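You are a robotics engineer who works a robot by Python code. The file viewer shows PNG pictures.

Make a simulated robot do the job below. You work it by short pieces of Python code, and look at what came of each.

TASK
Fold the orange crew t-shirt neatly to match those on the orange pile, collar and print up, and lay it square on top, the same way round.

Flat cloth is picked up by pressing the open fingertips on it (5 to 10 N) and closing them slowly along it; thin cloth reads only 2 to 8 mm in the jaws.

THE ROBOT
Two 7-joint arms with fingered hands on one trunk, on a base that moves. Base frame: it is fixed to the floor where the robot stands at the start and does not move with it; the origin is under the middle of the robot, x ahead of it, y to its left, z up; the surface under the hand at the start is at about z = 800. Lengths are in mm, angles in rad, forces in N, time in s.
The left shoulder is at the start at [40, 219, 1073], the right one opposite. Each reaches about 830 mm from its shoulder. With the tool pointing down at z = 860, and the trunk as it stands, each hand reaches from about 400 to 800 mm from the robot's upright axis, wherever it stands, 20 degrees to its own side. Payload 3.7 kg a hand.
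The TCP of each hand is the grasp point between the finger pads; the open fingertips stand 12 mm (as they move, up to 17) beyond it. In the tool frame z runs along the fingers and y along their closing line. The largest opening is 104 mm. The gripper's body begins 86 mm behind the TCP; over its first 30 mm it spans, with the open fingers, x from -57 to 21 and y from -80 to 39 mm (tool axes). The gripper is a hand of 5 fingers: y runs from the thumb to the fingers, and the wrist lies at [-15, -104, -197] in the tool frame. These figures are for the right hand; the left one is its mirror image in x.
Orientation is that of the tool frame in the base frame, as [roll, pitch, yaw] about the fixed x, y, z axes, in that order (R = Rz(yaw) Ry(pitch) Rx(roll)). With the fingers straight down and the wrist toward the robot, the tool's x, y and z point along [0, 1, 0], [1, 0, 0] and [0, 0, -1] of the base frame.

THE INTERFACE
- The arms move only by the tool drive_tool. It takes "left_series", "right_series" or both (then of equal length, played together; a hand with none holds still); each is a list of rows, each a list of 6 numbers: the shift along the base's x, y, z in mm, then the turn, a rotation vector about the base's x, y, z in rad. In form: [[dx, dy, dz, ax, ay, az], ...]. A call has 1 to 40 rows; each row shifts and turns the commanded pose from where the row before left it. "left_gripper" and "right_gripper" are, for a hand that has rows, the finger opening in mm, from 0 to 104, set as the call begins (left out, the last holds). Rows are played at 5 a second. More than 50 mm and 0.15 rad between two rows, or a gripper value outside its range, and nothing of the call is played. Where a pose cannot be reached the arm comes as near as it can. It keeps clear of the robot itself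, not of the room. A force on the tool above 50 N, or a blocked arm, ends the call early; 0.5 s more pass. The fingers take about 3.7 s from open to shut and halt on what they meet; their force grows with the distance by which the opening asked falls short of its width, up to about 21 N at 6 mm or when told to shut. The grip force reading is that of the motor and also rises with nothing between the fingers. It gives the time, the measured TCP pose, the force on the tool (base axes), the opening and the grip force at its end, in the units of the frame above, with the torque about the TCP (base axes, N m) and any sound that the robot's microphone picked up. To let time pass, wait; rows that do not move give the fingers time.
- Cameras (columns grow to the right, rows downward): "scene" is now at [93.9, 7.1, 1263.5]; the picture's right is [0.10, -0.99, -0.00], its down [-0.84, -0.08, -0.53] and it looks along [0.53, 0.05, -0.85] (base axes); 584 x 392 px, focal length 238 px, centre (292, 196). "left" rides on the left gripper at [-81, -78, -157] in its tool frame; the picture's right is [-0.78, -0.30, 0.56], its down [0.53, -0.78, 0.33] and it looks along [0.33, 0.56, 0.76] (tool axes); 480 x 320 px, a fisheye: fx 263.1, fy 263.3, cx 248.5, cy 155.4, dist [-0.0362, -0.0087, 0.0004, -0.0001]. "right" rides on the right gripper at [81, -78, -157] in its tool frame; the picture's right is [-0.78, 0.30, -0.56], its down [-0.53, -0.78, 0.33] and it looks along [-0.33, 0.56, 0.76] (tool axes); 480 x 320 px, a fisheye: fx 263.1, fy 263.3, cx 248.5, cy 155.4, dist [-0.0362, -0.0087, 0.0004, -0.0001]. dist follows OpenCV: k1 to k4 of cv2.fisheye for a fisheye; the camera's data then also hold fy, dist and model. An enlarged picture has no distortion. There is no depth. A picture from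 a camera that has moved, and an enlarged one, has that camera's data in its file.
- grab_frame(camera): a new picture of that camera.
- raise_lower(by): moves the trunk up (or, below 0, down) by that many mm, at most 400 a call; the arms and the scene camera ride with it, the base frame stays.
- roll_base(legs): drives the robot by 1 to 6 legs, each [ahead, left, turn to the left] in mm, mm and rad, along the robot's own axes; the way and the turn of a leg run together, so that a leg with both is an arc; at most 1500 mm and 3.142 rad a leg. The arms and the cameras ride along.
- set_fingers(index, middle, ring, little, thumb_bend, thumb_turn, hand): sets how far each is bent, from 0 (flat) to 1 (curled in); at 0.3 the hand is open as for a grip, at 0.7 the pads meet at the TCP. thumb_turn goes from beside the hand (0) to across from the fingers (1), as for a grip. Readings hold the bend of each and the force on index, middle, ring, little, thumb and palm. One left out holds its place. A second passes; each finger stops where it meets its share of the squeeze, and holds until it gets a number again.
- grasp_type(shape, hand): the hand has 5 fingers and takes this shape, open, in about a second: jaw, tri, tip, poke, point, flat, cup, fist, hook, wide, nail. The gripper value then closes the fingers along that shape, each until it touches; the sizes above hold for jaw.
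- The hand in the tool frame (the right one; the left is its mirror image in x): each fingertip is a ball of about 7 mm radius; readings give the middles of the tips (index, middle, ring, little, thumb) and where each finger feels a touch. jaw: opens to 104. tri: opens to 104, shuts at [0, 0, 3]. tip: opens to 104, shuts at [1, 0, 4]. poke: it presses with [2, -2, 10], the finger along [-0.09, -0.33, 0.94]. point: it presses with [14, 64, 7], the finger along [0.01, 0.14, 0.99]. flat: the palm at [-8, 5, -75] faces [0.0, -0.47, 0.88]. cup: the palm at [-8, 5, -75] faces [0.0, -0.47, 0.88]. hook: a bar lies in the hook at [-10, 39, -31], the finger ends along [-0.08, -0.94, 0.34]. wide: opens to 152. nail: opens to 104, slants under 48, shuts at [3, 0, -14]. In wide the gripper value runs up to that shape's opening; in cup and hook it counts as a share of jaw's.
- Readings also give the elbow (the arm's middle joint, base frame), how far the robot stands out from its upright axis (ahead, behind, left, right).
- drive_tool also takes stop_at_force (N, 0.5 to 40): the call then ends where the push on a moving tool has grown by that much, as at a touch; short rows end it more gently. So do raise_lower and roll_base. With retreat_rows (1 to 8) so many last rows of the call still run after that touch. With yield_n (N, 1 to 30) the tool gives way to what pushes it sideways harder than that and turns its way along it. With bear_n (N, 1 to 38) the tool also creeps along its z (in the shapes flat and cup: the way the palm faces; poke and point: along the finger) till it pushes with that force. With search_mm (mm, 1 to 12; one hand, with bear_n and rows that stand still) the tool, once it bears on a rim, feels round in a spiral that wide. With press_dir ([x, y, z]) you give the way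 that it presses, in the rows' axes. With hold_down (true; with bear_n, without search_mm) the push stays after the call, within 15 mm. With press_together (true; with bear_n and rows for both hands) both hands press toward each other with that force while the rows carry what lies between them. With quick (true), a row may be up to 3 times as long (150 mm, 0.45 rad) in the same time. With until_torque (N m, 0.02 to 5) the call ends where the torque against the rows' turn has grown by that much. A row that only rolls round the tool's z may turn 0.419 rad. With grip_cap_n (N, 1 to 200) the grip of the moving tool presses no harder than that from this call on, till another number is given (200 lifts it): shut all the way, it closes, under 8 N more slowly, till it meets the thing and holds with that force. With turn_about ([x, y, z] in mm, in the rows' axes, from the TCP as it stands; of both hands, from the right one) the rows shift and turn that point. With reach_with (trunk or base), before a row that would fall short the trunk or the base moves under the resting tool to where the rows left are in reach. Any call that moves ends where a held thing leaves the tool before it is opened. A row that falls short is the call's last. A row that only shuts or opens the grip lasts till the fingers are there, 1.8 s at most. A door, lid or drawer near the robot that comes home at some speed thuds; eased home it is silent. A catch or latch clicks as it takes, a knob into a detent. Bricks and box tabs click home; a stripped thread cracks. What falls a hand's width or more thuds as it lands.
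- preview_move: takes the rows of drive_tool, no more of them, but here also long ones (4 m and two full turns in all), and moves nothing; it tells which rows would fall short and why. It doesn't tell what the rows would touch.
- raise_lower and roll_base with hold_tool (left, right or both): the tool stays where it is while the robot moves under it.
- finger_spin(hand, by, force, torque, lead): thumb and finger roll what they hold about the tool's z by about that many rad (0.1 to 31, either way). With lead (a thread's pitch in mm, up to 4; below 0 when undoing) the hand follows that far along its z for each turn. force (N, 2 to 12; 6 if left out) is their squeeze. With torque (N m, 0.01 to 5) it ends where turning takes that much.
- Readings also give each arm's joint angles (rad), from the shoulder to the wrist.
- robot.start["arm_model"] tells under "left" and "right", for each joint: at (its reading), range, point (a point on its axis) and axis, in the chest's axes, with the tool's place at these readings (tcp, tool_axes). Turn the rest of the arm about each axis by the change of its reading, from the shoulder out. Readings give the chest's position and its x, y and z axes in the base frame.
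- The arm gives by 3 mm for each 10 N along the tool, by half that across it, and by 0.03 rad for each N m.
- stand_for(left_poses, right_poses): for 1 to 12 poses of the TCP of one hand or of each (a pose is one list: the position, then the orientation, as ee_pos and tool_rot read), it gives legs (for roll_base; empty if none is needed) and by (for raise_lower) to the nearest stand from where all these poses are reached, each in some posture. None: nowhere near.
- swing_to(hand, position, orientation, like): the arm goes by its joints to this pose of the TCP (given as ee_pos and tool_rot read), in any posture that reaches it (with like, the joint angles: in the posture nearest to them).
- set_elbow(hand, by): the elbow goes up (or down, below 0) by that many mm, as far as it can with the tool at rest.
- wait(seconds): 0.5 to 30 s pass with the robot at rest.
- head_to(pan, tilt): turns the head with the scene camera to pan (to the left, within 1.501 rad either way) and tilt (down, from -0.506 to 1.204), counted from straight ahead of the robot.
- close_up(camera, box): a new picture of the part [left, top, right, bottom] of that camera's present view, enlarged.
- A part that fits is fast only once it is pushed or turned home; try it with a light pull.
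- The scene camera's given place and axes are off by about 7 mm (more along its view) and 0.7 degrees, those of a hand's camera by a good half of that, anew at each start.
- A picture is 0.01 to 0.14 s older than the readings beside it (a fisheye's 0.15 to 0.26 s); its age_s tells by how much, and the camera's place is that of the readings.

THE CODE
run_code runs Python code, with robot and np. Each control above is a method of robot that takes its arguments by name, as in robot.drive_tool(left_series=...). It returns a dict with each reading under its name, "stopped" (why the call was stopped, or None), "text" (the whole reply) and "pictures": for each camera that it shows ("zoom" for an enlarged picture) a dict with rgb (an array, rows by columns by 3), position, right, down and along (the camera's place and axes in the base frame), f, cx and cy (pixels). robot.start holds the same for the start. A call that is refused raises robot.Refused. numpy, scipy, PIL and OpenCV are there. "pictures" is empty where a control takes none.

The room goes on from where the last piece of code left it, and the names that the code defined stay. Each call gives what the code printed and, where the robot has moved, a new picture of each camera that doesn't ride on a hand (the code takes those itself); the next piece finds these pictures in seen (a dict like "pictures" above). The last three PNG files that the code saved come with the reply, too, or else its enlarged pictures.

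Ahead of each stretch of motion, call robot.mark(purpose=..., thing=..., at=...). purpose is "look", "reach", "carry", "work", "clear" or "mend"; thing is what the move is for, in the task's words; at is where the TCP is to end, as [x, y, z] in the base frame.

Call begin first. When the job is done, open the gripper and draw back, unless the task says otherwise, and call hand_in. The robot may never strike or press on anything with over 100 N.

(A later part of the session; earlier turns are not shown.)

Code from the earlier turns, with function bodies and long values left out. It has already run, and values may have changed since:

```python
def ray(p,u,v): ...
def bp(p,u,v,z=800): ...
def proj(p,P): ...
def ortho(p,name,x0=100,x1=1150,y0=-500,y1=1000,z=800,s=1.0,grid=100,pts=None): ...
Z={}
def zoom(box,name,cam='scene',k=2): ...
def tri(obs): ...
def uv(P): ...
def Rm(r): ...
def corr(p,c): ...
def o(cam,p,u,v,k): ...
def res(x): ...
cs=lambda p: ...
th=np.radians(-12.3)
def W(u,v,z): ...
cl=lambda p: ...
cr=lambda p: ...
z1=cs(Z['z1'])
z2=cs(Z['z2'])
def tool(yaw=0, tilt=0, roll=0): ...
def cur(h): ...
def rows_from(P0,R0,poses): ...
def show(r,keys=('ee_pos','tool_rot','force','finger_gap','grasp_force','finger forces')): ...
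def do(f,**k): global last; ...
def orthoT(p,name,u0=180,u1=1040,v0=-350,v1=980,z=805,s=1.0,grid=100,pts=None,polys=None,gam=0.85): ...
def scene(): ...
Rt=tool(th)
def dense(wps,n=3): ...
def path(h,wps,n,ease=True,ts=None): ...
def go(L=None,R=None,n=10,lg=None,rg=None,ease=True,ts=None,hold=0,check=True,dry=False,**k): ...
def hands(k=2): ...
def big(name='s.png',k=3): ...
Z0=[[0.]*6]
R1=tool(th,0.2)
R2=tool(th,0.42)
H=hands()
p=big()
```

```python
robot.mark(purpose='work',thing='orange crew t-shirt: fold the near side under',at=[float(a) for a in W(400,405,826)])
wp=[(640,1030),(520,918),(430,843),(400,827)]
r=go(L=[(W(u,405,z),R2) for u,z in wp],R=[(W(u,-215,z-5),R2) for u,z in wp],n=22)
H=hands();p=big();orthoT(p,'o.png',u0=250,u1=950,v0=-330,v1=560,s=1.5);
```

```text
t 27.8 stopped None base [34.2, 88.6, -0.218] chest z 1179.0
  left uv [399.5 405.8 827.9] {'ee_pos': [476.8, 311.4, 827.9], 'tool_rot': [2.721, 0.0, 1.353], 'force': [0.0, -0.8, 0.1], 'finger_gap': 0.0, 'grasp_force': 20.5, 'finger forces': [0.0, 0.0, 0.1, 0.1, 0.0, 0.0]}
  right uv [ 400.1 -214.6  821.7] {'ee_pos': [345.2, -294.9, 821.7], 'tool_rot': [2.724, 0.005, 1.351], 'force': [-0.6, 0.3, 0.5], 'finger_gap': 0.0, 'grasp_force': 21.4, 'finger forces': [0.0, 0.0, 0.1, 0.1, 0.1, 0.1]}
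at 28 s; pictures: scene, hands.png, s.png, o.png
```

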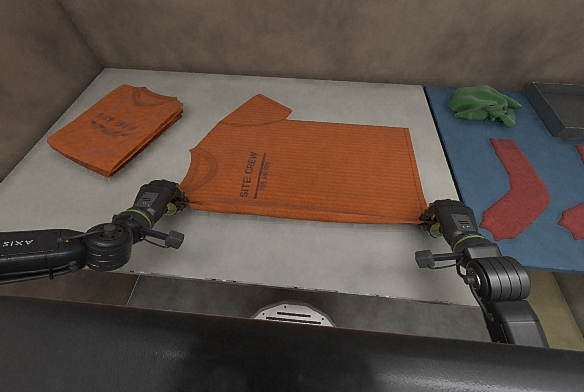

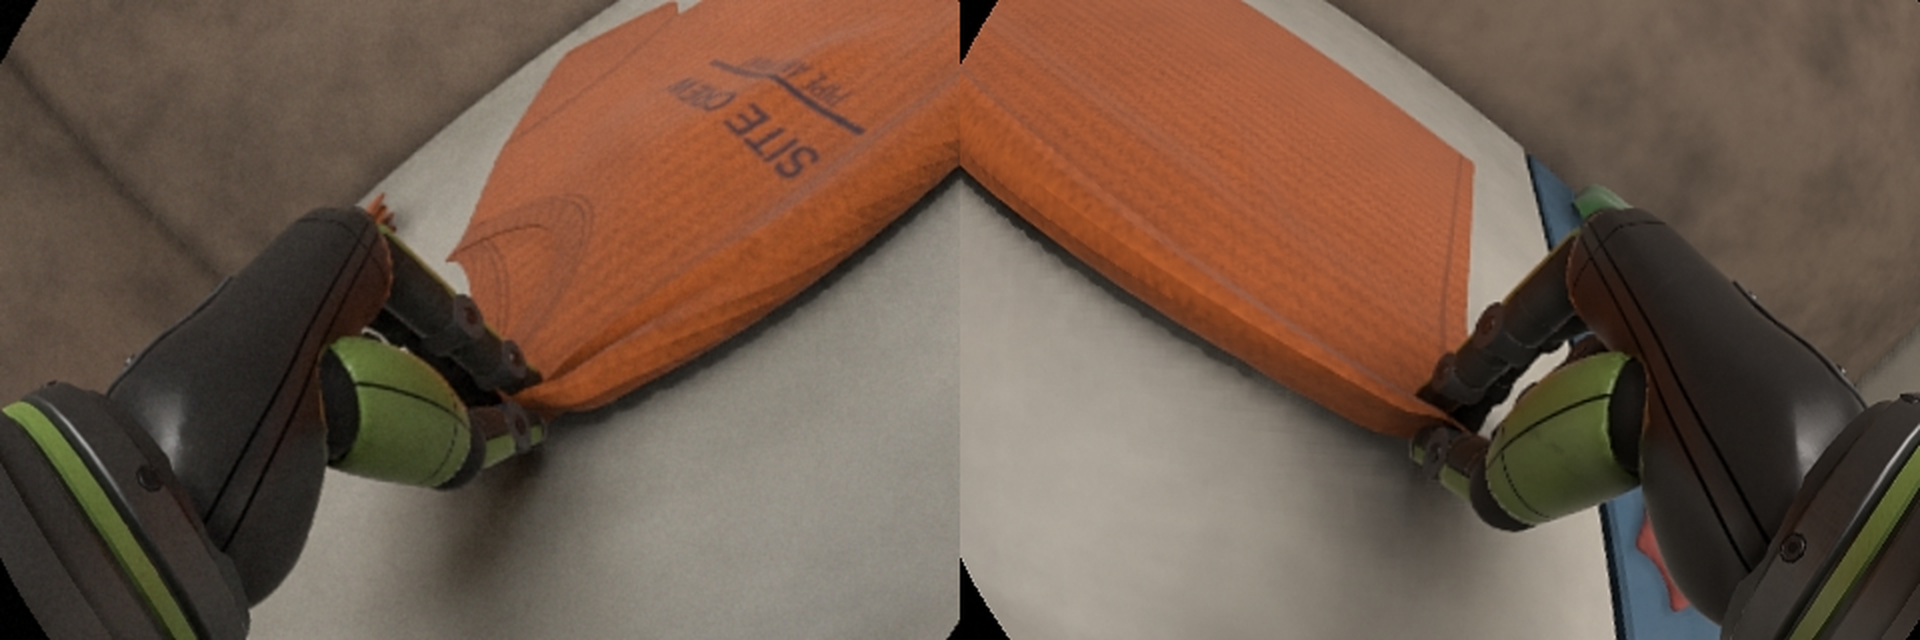

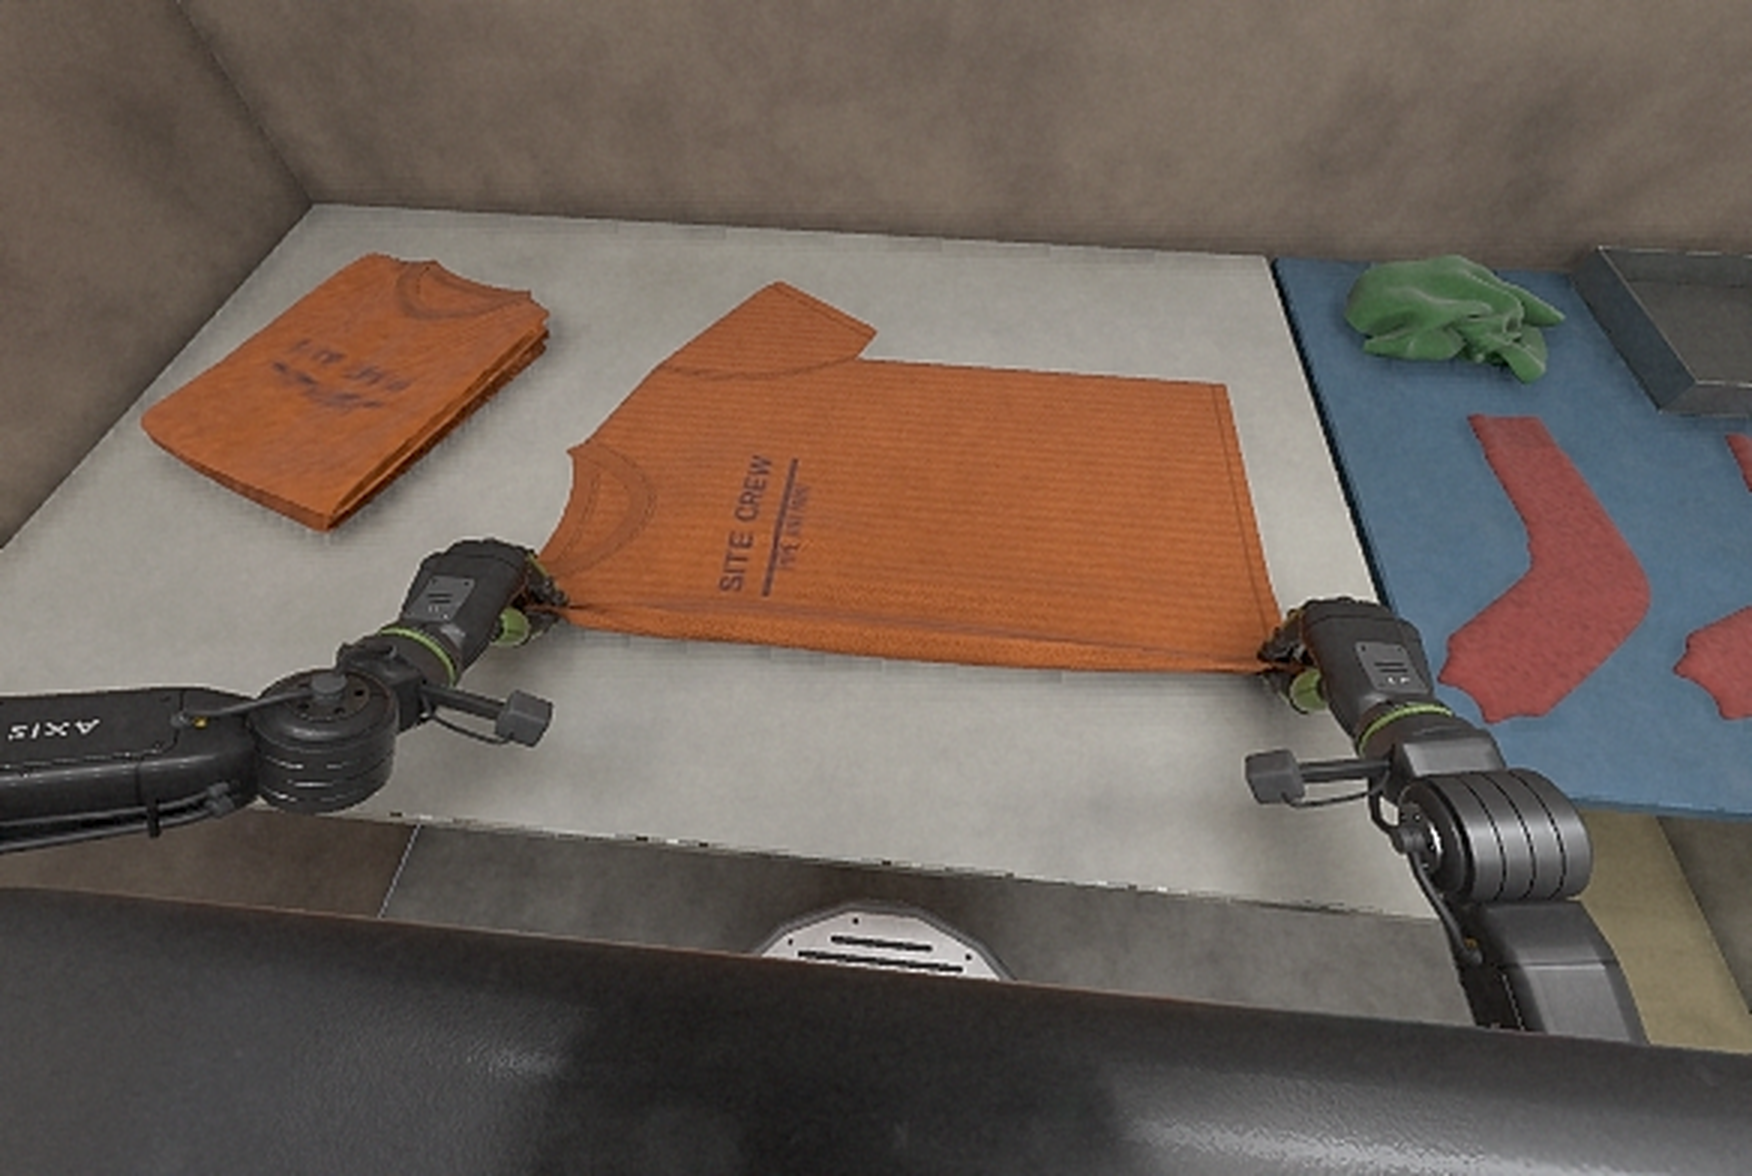

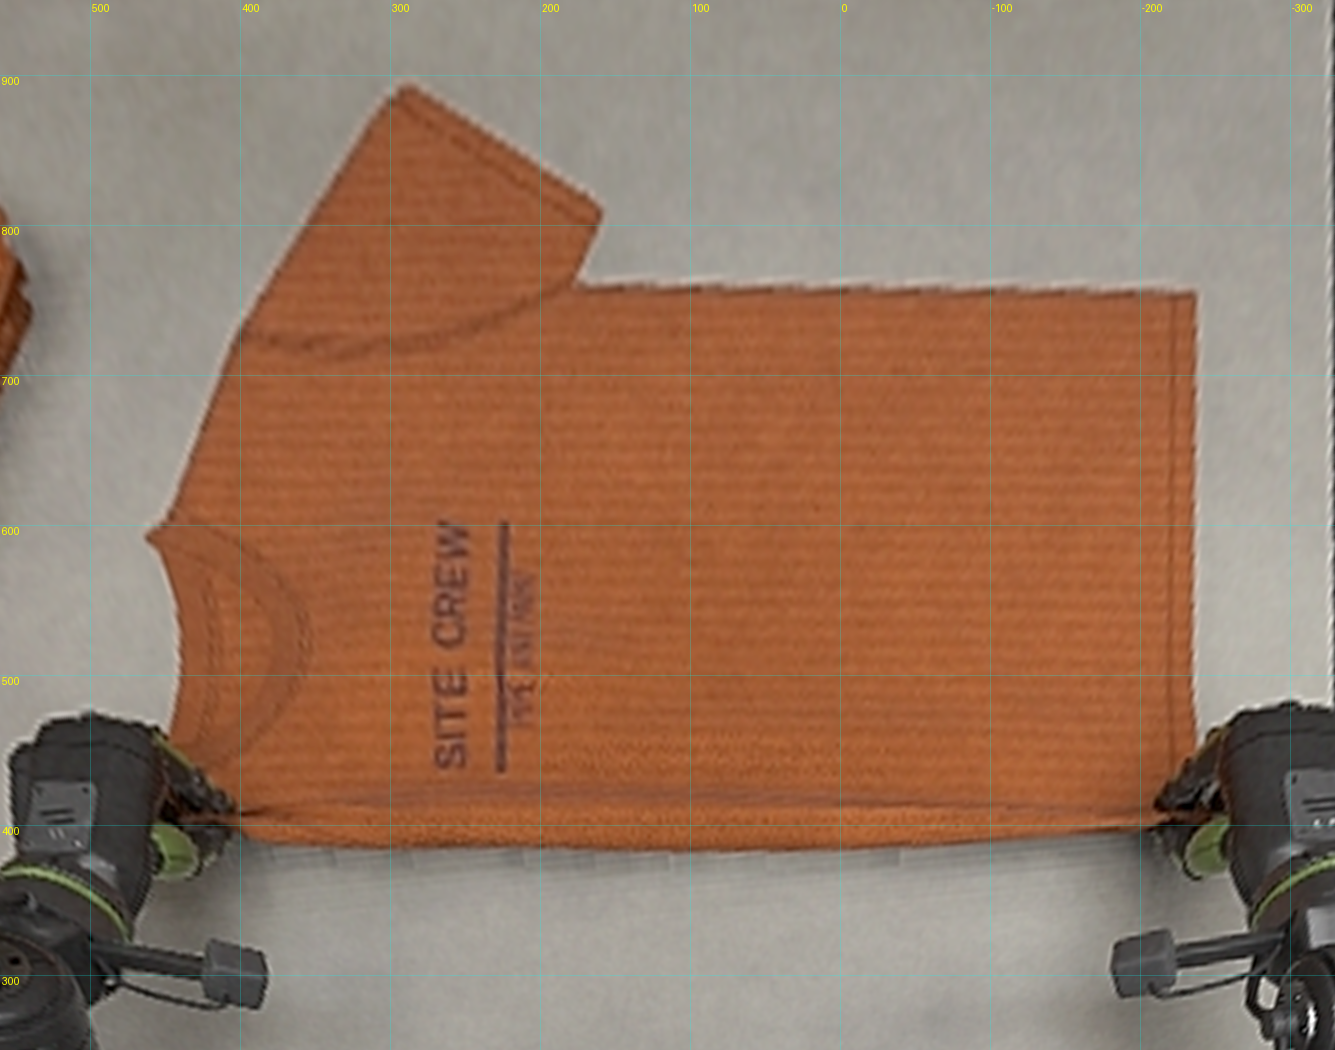

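```python
robot.mark(purpose='clear',thing='orange crew t-shirt',at=[float(a) for a in W(400,430,900)])
r=do('drive_tool',left_series=Z0*5,right_series=Z0*5,left_gripper=28,right_gripper=28)
r=go(L=[(W(390,418,845),R2),(W(420,440,905),tool(th,0.25))],R=[(W(390,-228,840),R2),(W(420,-250,900),tool(th,0.25))],n=6,lg=44,rg=44)
H=hands();p=big();orthoT(p,'o.png',u0=250,u1=950,v0=-330,v1=560,s=1.5);
```

```text
t 29.8 stopped None base [34.2, 88.6, -0.218] chest z 1179.0
  left uv [399.6 405.6 827.6] {'ee_pos': [476.8, 311.2, 827.6], 'tool_rot': [2.721, 0.0, 1.353], 'force': [0.1, -0.1, -0.3], 'finger_gap': 28.7, 'grasp_force': 0.2, 'finger forces': [0.0, 0.0, 0.0, 0.0, 0.0, 0.1]}
  right uv [ 400.  -214.6  821.8] {'ee_pos': [345.1, -294.9, 821.8], 'tool_rot': [2.724, 0.005, 1.351], 'force': [-0.8, 0.0, 0.7], 'finger_gap': 27.6, 'grasp_force': 0.0, 'finger forces': [0.1, 0.1, 0.1, 0.0, 0.0, 0.0]}
t 31.4 stopped None base [34.2, 88.6, -0.218] chest z 1179.2
  left uv [421.  439.3 904.8] {'ee_pos': [504.9, 339.5, 904.8], 'tool_rot': [2.888, 0.005, 1.363], 'force': [0.1, -0.1, 0.1], 'finger_gap': 43.0, 'grasp_force': 0.0, 'finger forces': [0.0, 0.1, 0.0, 0.0, 0.1, 0.0]}
  right uv [ 420.1 -250.3  900.5] {'ee_pos': [357.1, -334.0, 900.5], 'tool_rot': [2.892, -0.003, 1.359], 'force': [-0.5, 0.0, 0.4], 'finger_gap': 42.7, 'grasp_force': 0.1, 'finger forces': [0.0, 0.0, 0.1, 0.0, 0.0, 0.0]}
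at 31 s; pictures: scene, hands.png, s.png, o.png
```

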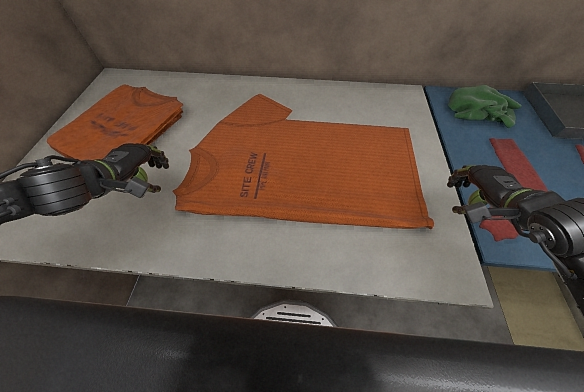

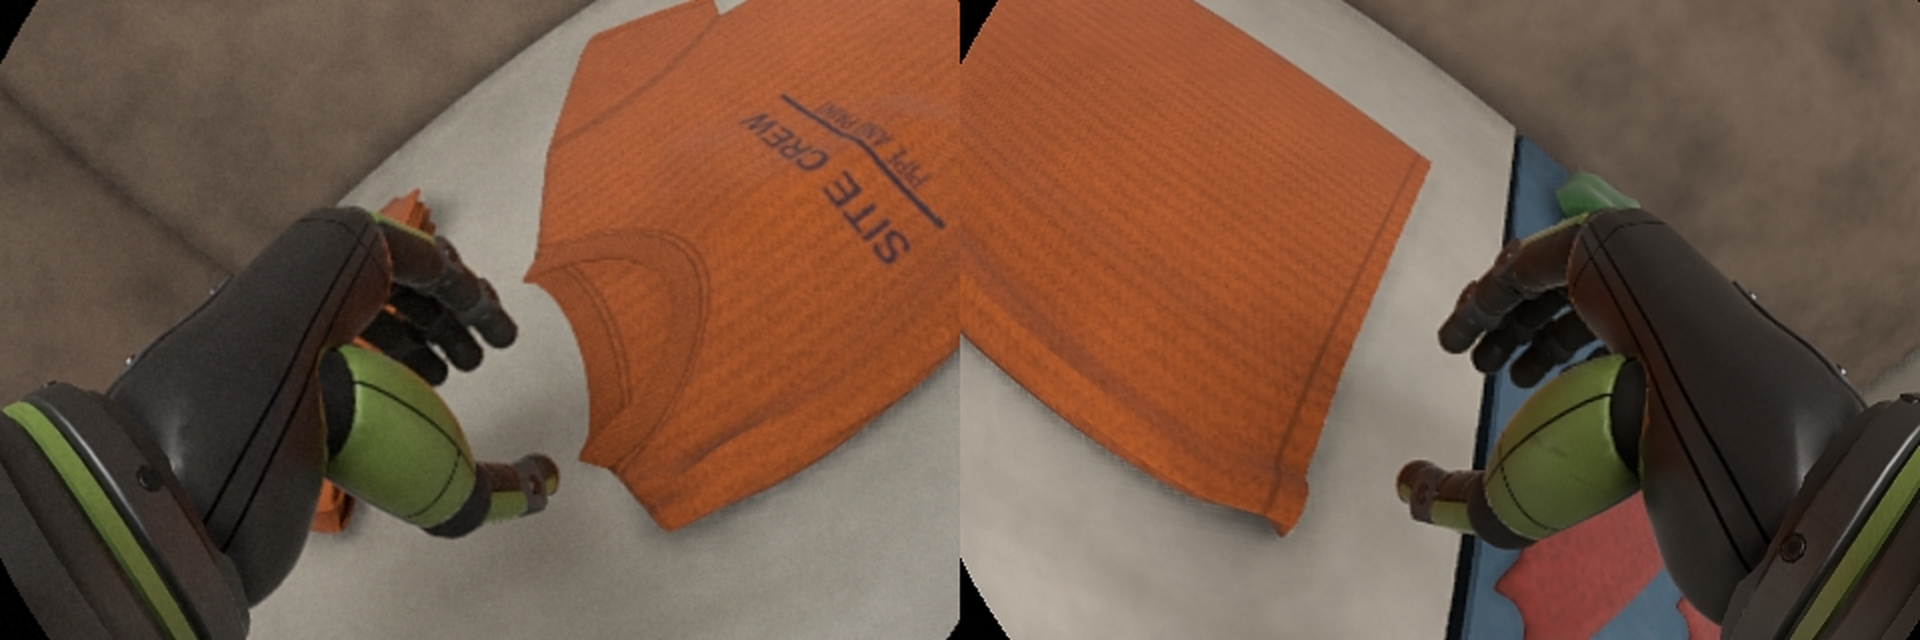

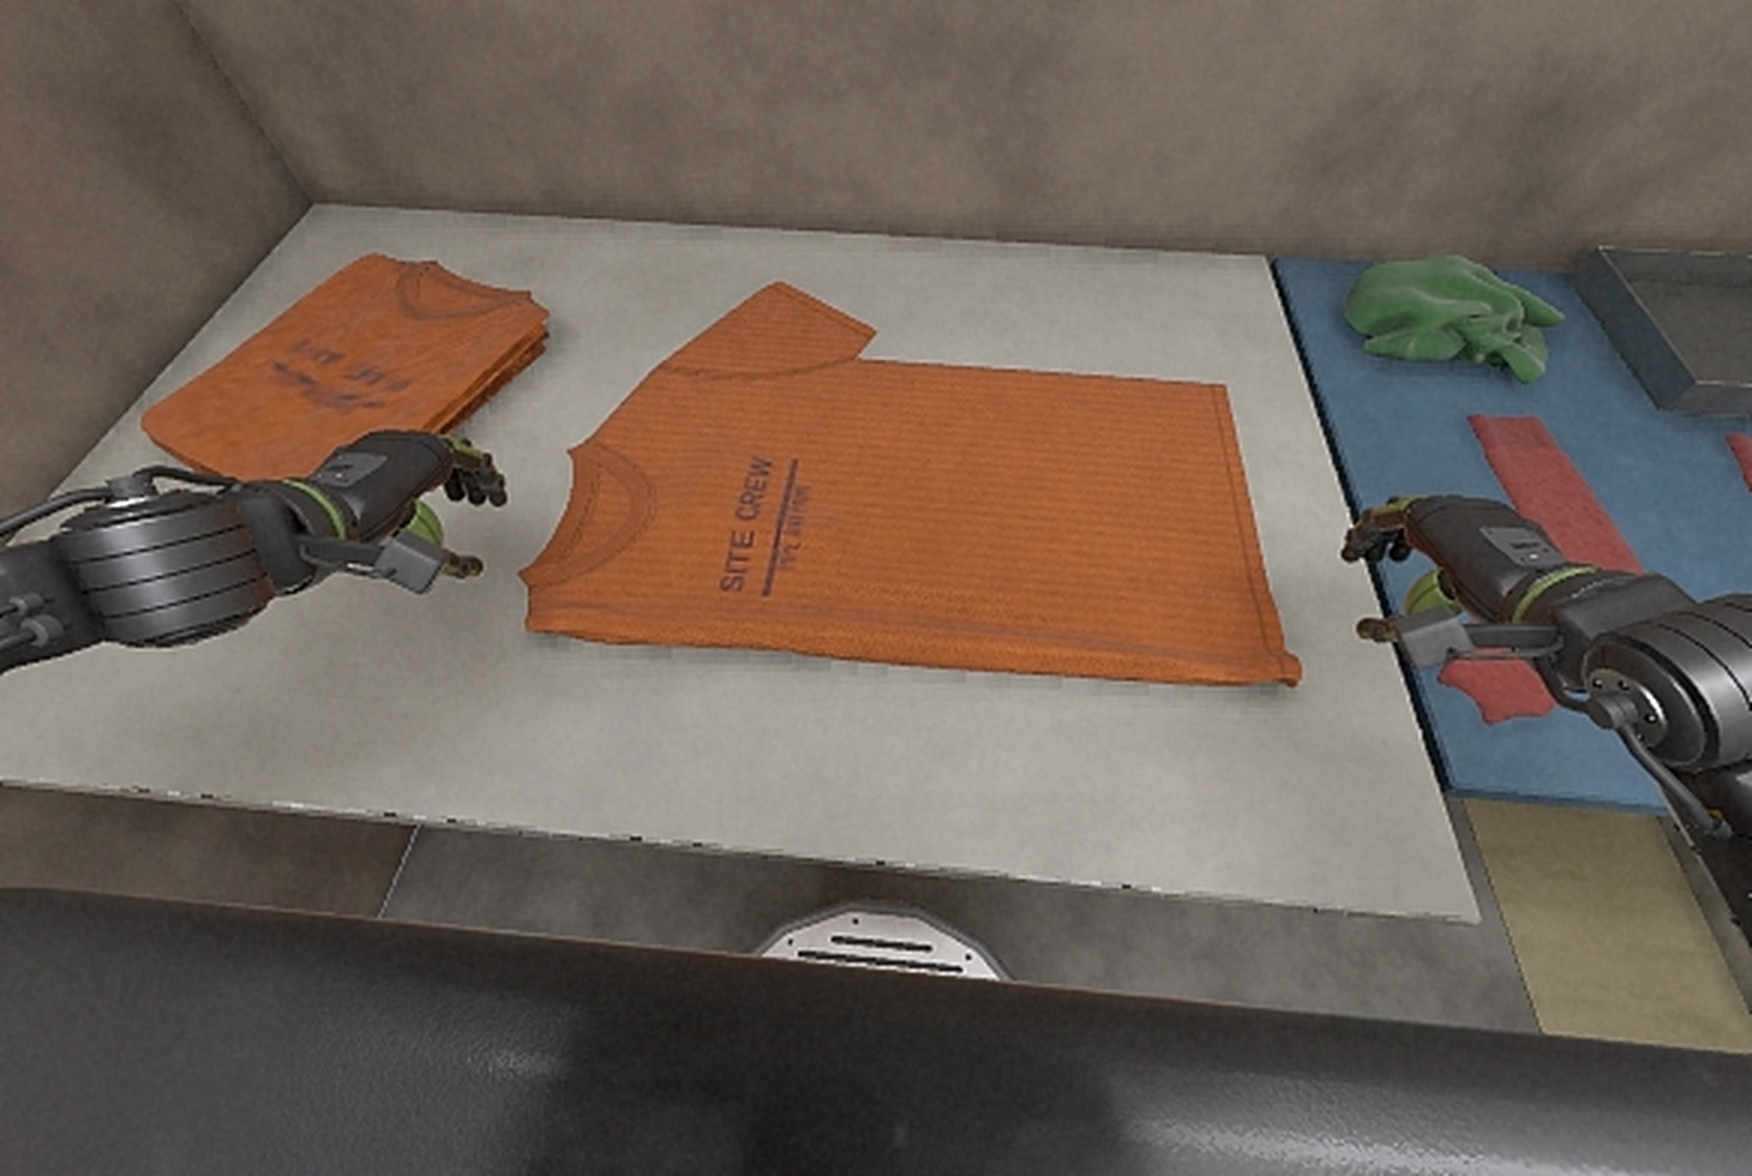

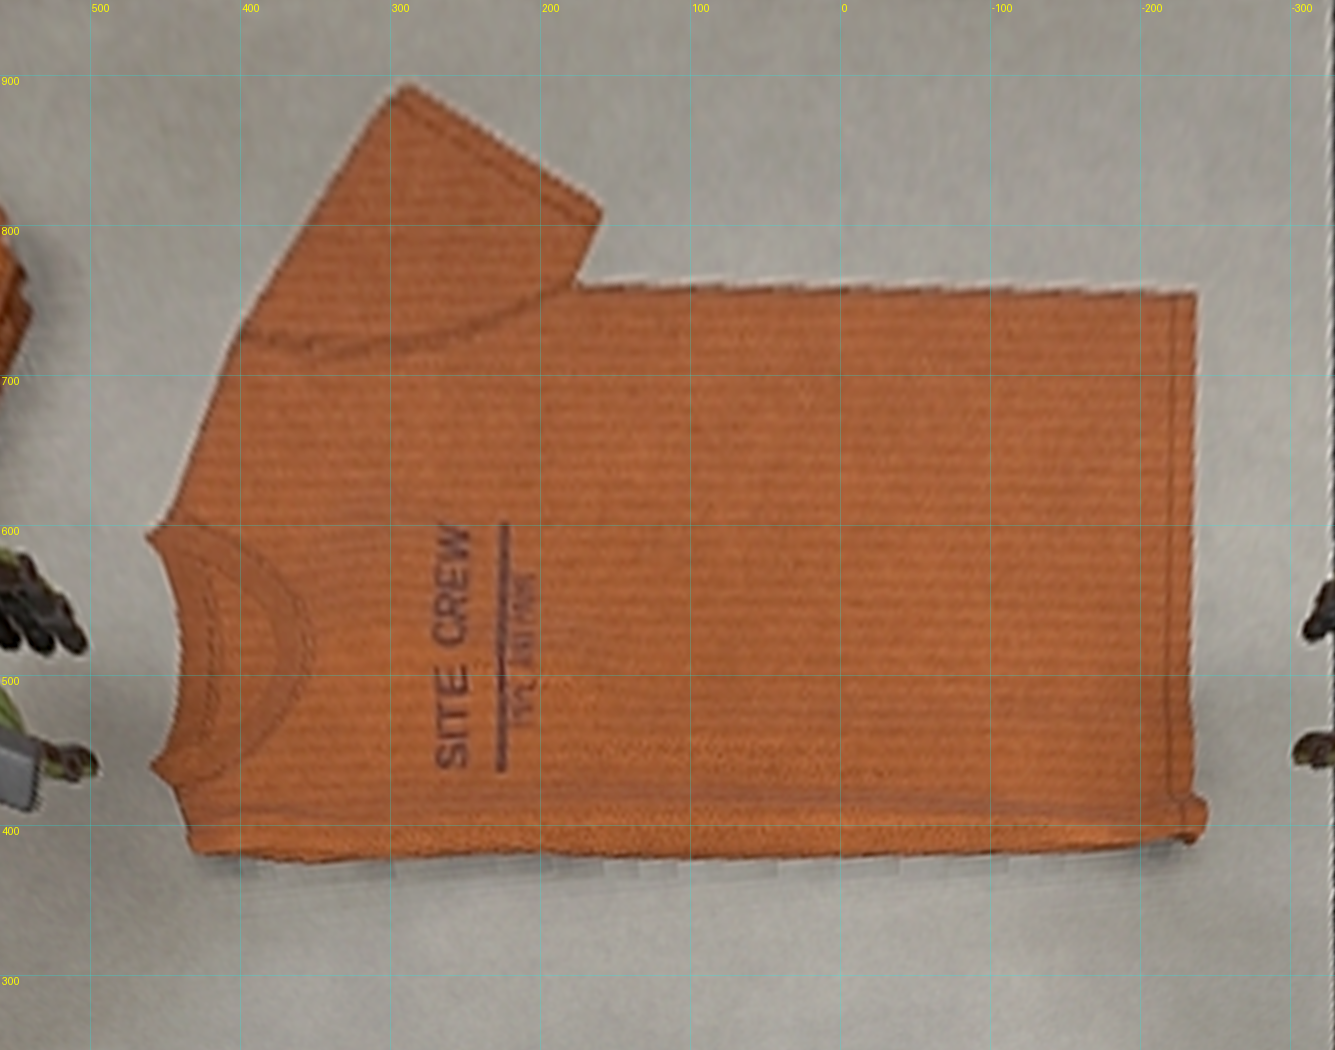

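```python
a=cl(zoom([290,0,480,150],'a',cam='left'));b=cs(zoom([165,130,315,230],'b'));c=cr(zoom([70,170,220,290],'c',cam='right'))
```

```text
at 31 s; pictures: a.png, b.png, c.png
```

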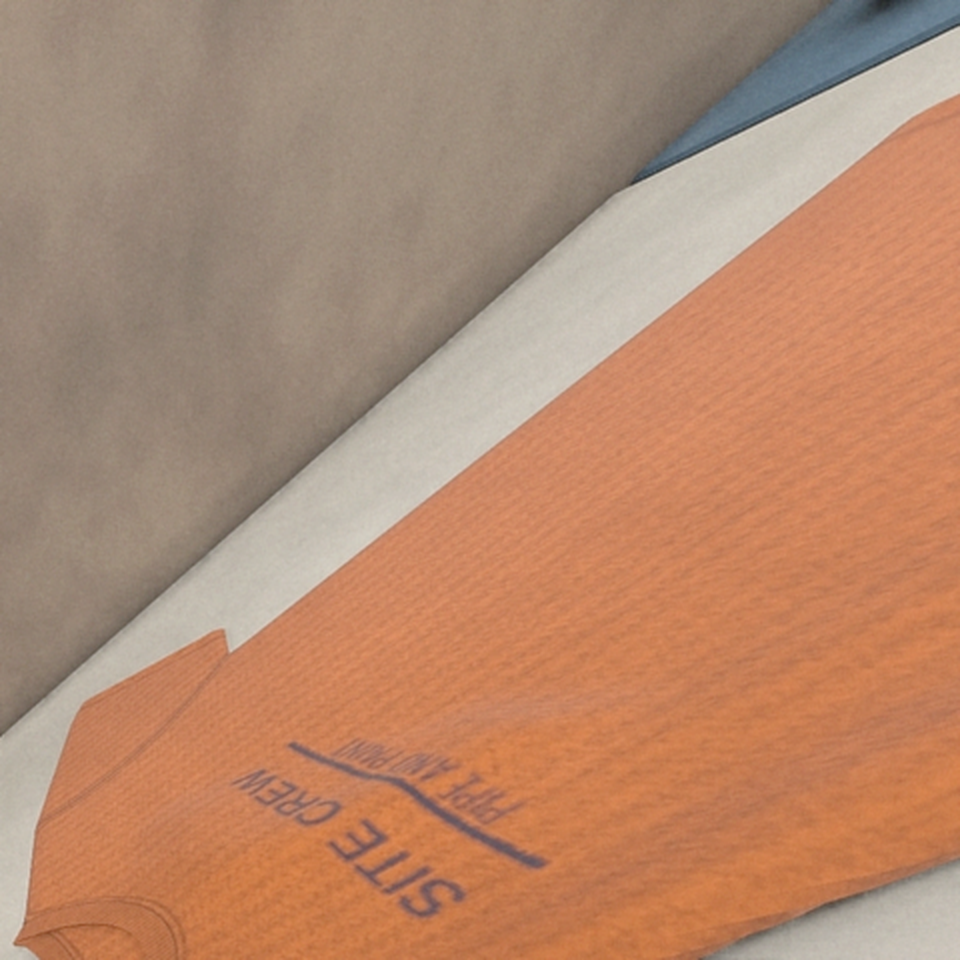

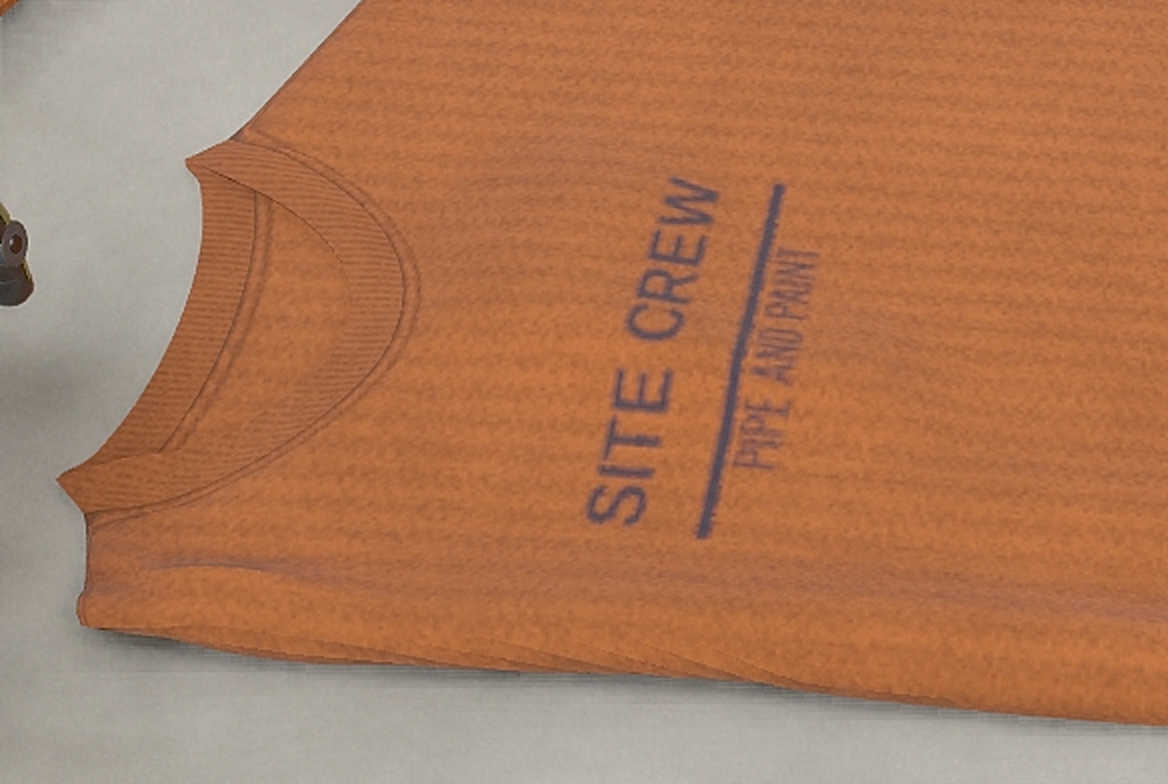

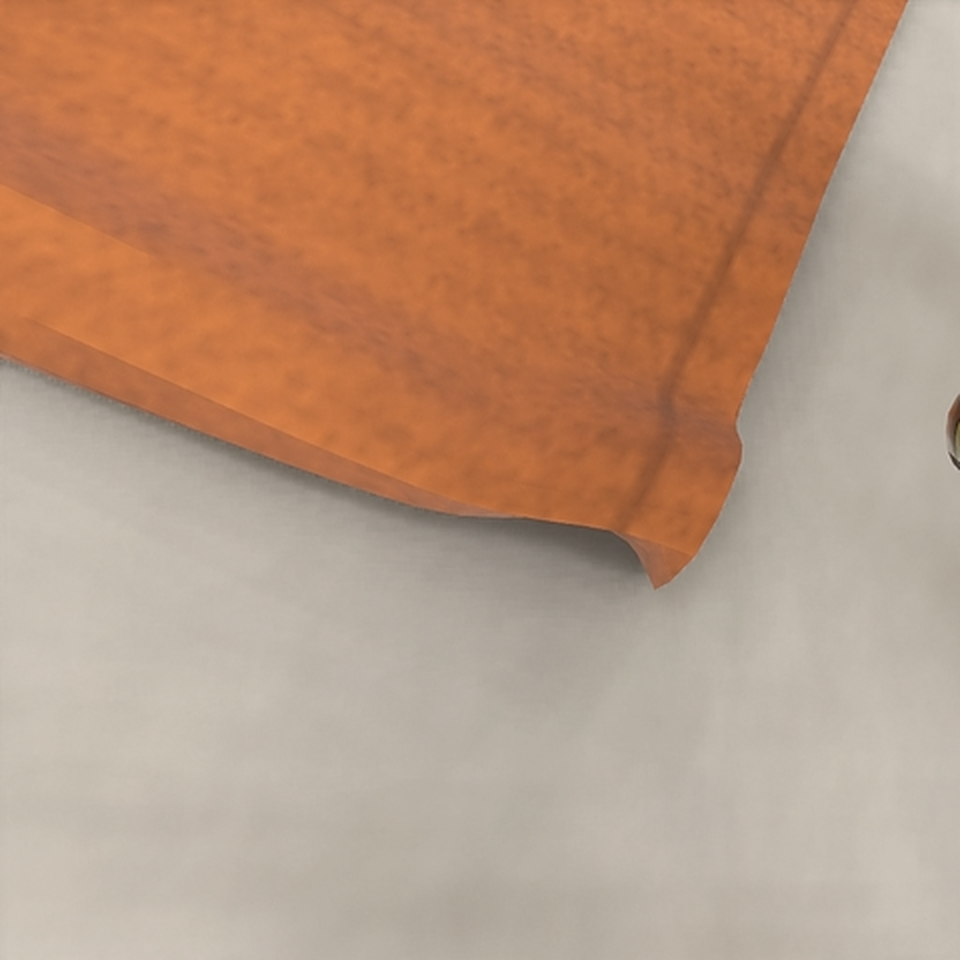

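```python
print('line near',tri([(a,545/2,865/2),(b,702/2,538/2)]));print('line far',tri([(a,290/2,745/2),(b,779/2,184/2)]))
# heights along the print's line: cut the left camera's rays with the plane of the line in the scene camera
n=np.cross(ray(b,702/2,538/2),ray(b,779/2,184/2))
for u_,v_ in[(545,865),(500,845),(470,830),(440,810),(410,790),(390,779),(370,775),(340,768),(310,755),(290,745)]:
    d=ray(a,u_/2,v_/2);t=(b['position']-a['position'])@n/(d@n);print(uv(a['position']+t*d))
print('collar',[uv(tri(x)[0]) for x in([(H['left'],524/2,279/2),(b,185/2,160/2)],[(H['left'],580/2,459/2),(b,55/2,481/2)],[(H['left'],670/2,530/2),(b,82/2,624/2)])])
print('hem',uv(bp(p,1226/3,384/3,804)),'armpit',uv(bp(p,858/3,358/3,804)),'tip',uv(bp(p,779/3,281/3,804)))
print('hem corner',tri([(p,1292/3,686/3),(c,657/2,588/2)]),uv(tri([(p,1292/3,686/3),(c,657/2,588/2)])[0]))
for x_,y_ in[(600,643),(750,651),(900,668),(1050,680),(1200,684)]: print(uv(bp(p,x_/3,y_/3,808)))
```

```text
line near (array([470.6, 127.7, 809. ]), array([0.4, 0.4]))
line far (array([636.6,  90.8, 802.1]), array([1.1, 1.1]))
[432.2 225.1 808.9]
[451.  225.2 807.7]
[465.5 225.1 807.5]
[482.4 224.4 809.8]
[501.1 223.5 812.2]
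[514.4 223.3 812.8]
[528.1 223.9 809.6]
[551.4 224.8 804.8]
[579.1 224.9 803.1]
[600.1 224.8 802.7]
collar [array([587.8, 460.7, 809.8]), array([433.8, 456.1, 813.5]), array([374.7, 421.3, 821.2])]
hem [ 757.8 -238.7  804. ] armpit [763.2 175.9 804. ] tip [896.3 290.  804. ]
hem corner (array([ 324.1, -304.6,  814.4]), array([2.2, 2.2])) [ 381.5 -228.6  814.4]
[373.3 360.9 808. ]
[377.6 229.  808. ]
[373.3  98.3 808. ]
[373.8 -28.9 808. ]
[ 381.6 -154.6  808. ]
at 31 s; pictures: none, as the robot has not moved
```

```python
d1=cs(zoom([100,70,200,137],'d1'));d2=cs(zoom([35,75,195,182],'d2'));d3=cl(zoom([170,75,240,125],'d3',cam='left'))
```

```text
at 31 s; pictures: d1.png, d2.png, d3.png
```

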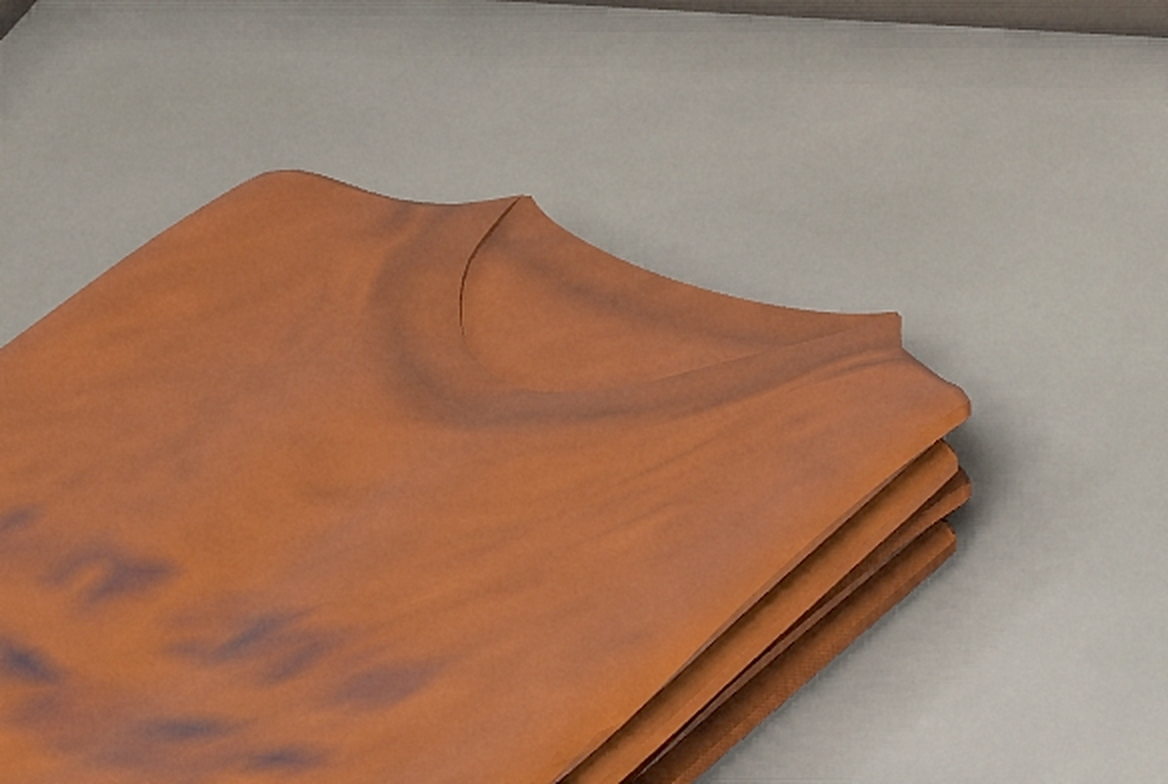

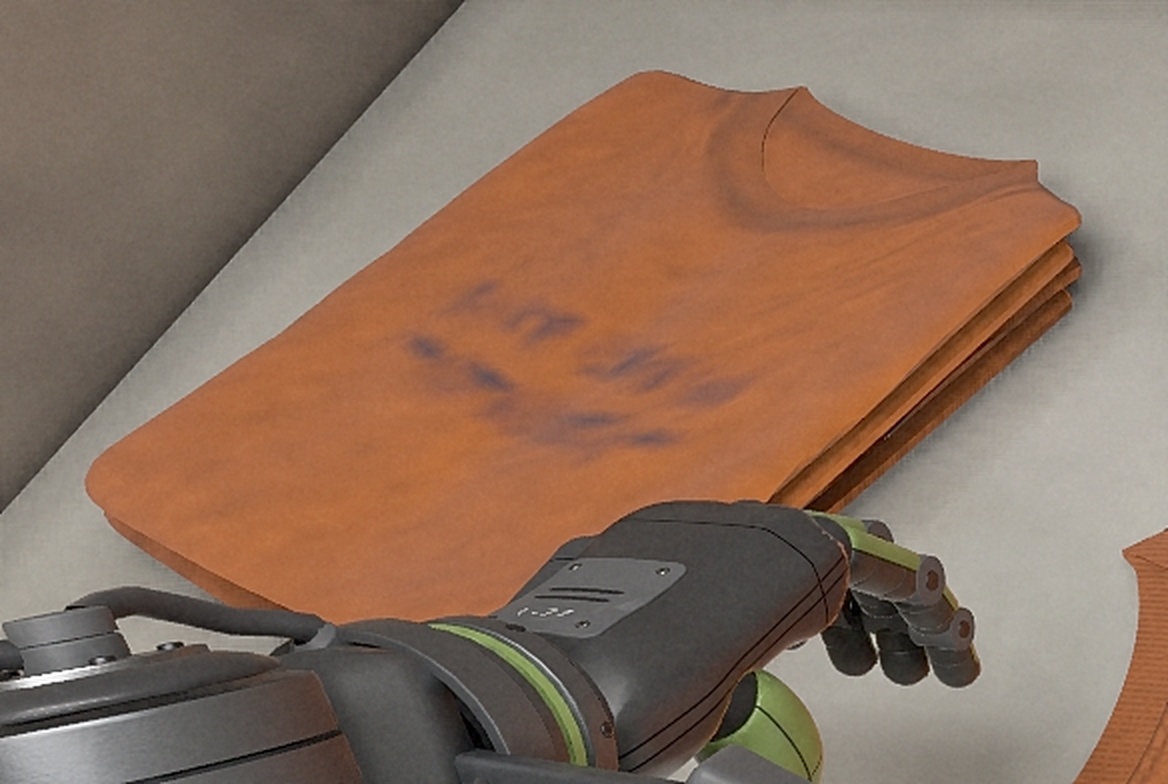

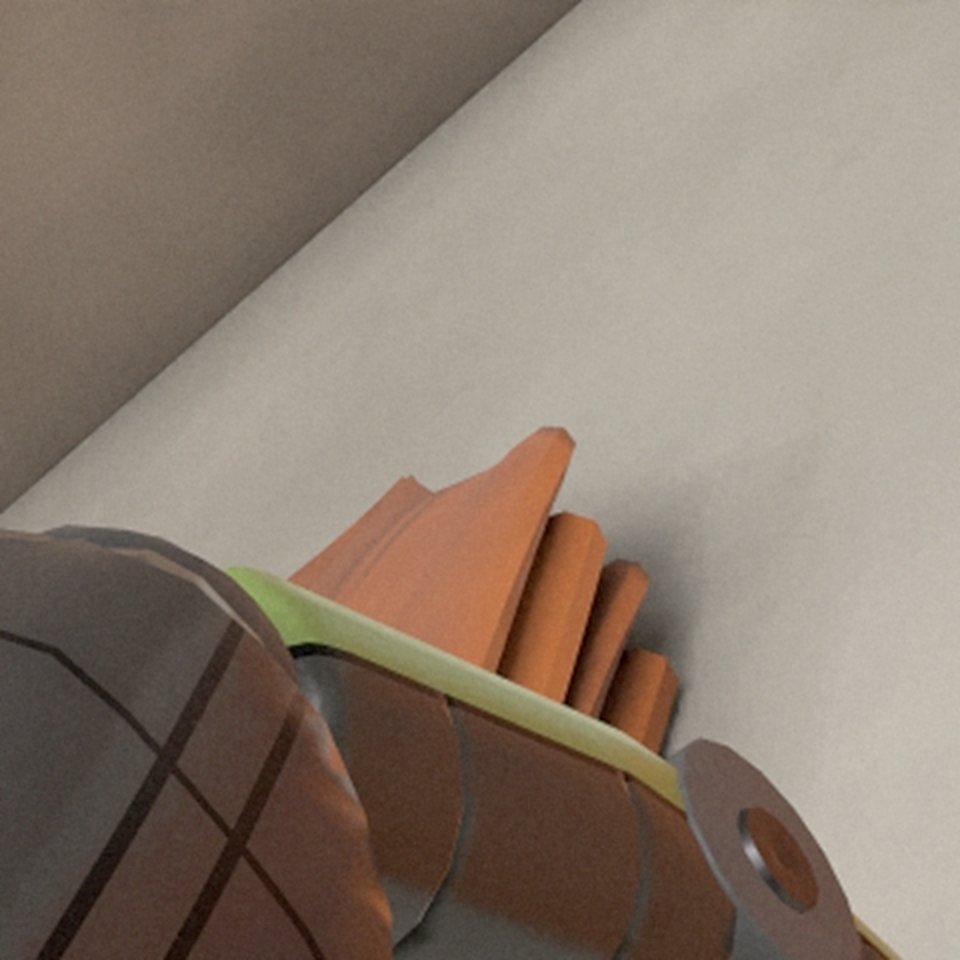

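```python
z10=cs(Z['z10'])
def T(*ob):
    X,e=tri([(p_,u_/2,v_/2) for p_,u_,v_ in ob]);return uv(X),e
print('collar R',T((z2,932,295),(z10,1057,160),(d1,899,313),(d3,410,477)))
print('collar L',T((z2,605,148),(z10,825,93),(d1,528,196)))
print('shoulder R',T((z2,968,376),(z10,1097,207),(d1,970,408),(d3,573,438)))
print('low R',T((z2,932,528),(z10,1088,301),(d1,955,547),(d3,677,688)))
print('print L',T((z1,657,40),(z10,411,326),(d2,424,346)),'print R',T((z1,950,216),(z10,643,413),(d2,652,438)))
print('fold R',T((z1,684,582),(z10,519,672),(cl(Z['z6']),349,806)))
for z in(840,848):
    orthoT(z10,f'pile{z}.png',u0=400,u1=900,v0=480,v1=960,z=z,s=2,grid=50)
```

```text
collar R (array([822.1, 575.5, 824.5]), array([0.4, 0.2, 0.7, 0.8]))
collar L (array([873.1, 717.9, 822.1]), array([0.5, 0.4, 0.1]))
shoulder R (array([766.8, 529.8, 835.7]), array([0.4, 0.9, 0.4, 1.3]))
low R (array([744. , 540. , 803.4]), array([0.6, 0.8, 0.1, 1.3]))
print L (array([656.3, 791.5, 835.6]), array([0.3, 0.5, 0.3])) print R (array([609.6, 662.9, 836.3]), array([0.4, 0.9, 0.5]))
fold R (array([467.6, 631. , 837.4]), array([0.6, 0.4, 0.2]))
at 31 s; pictures: pile840.png, pile848.png
```

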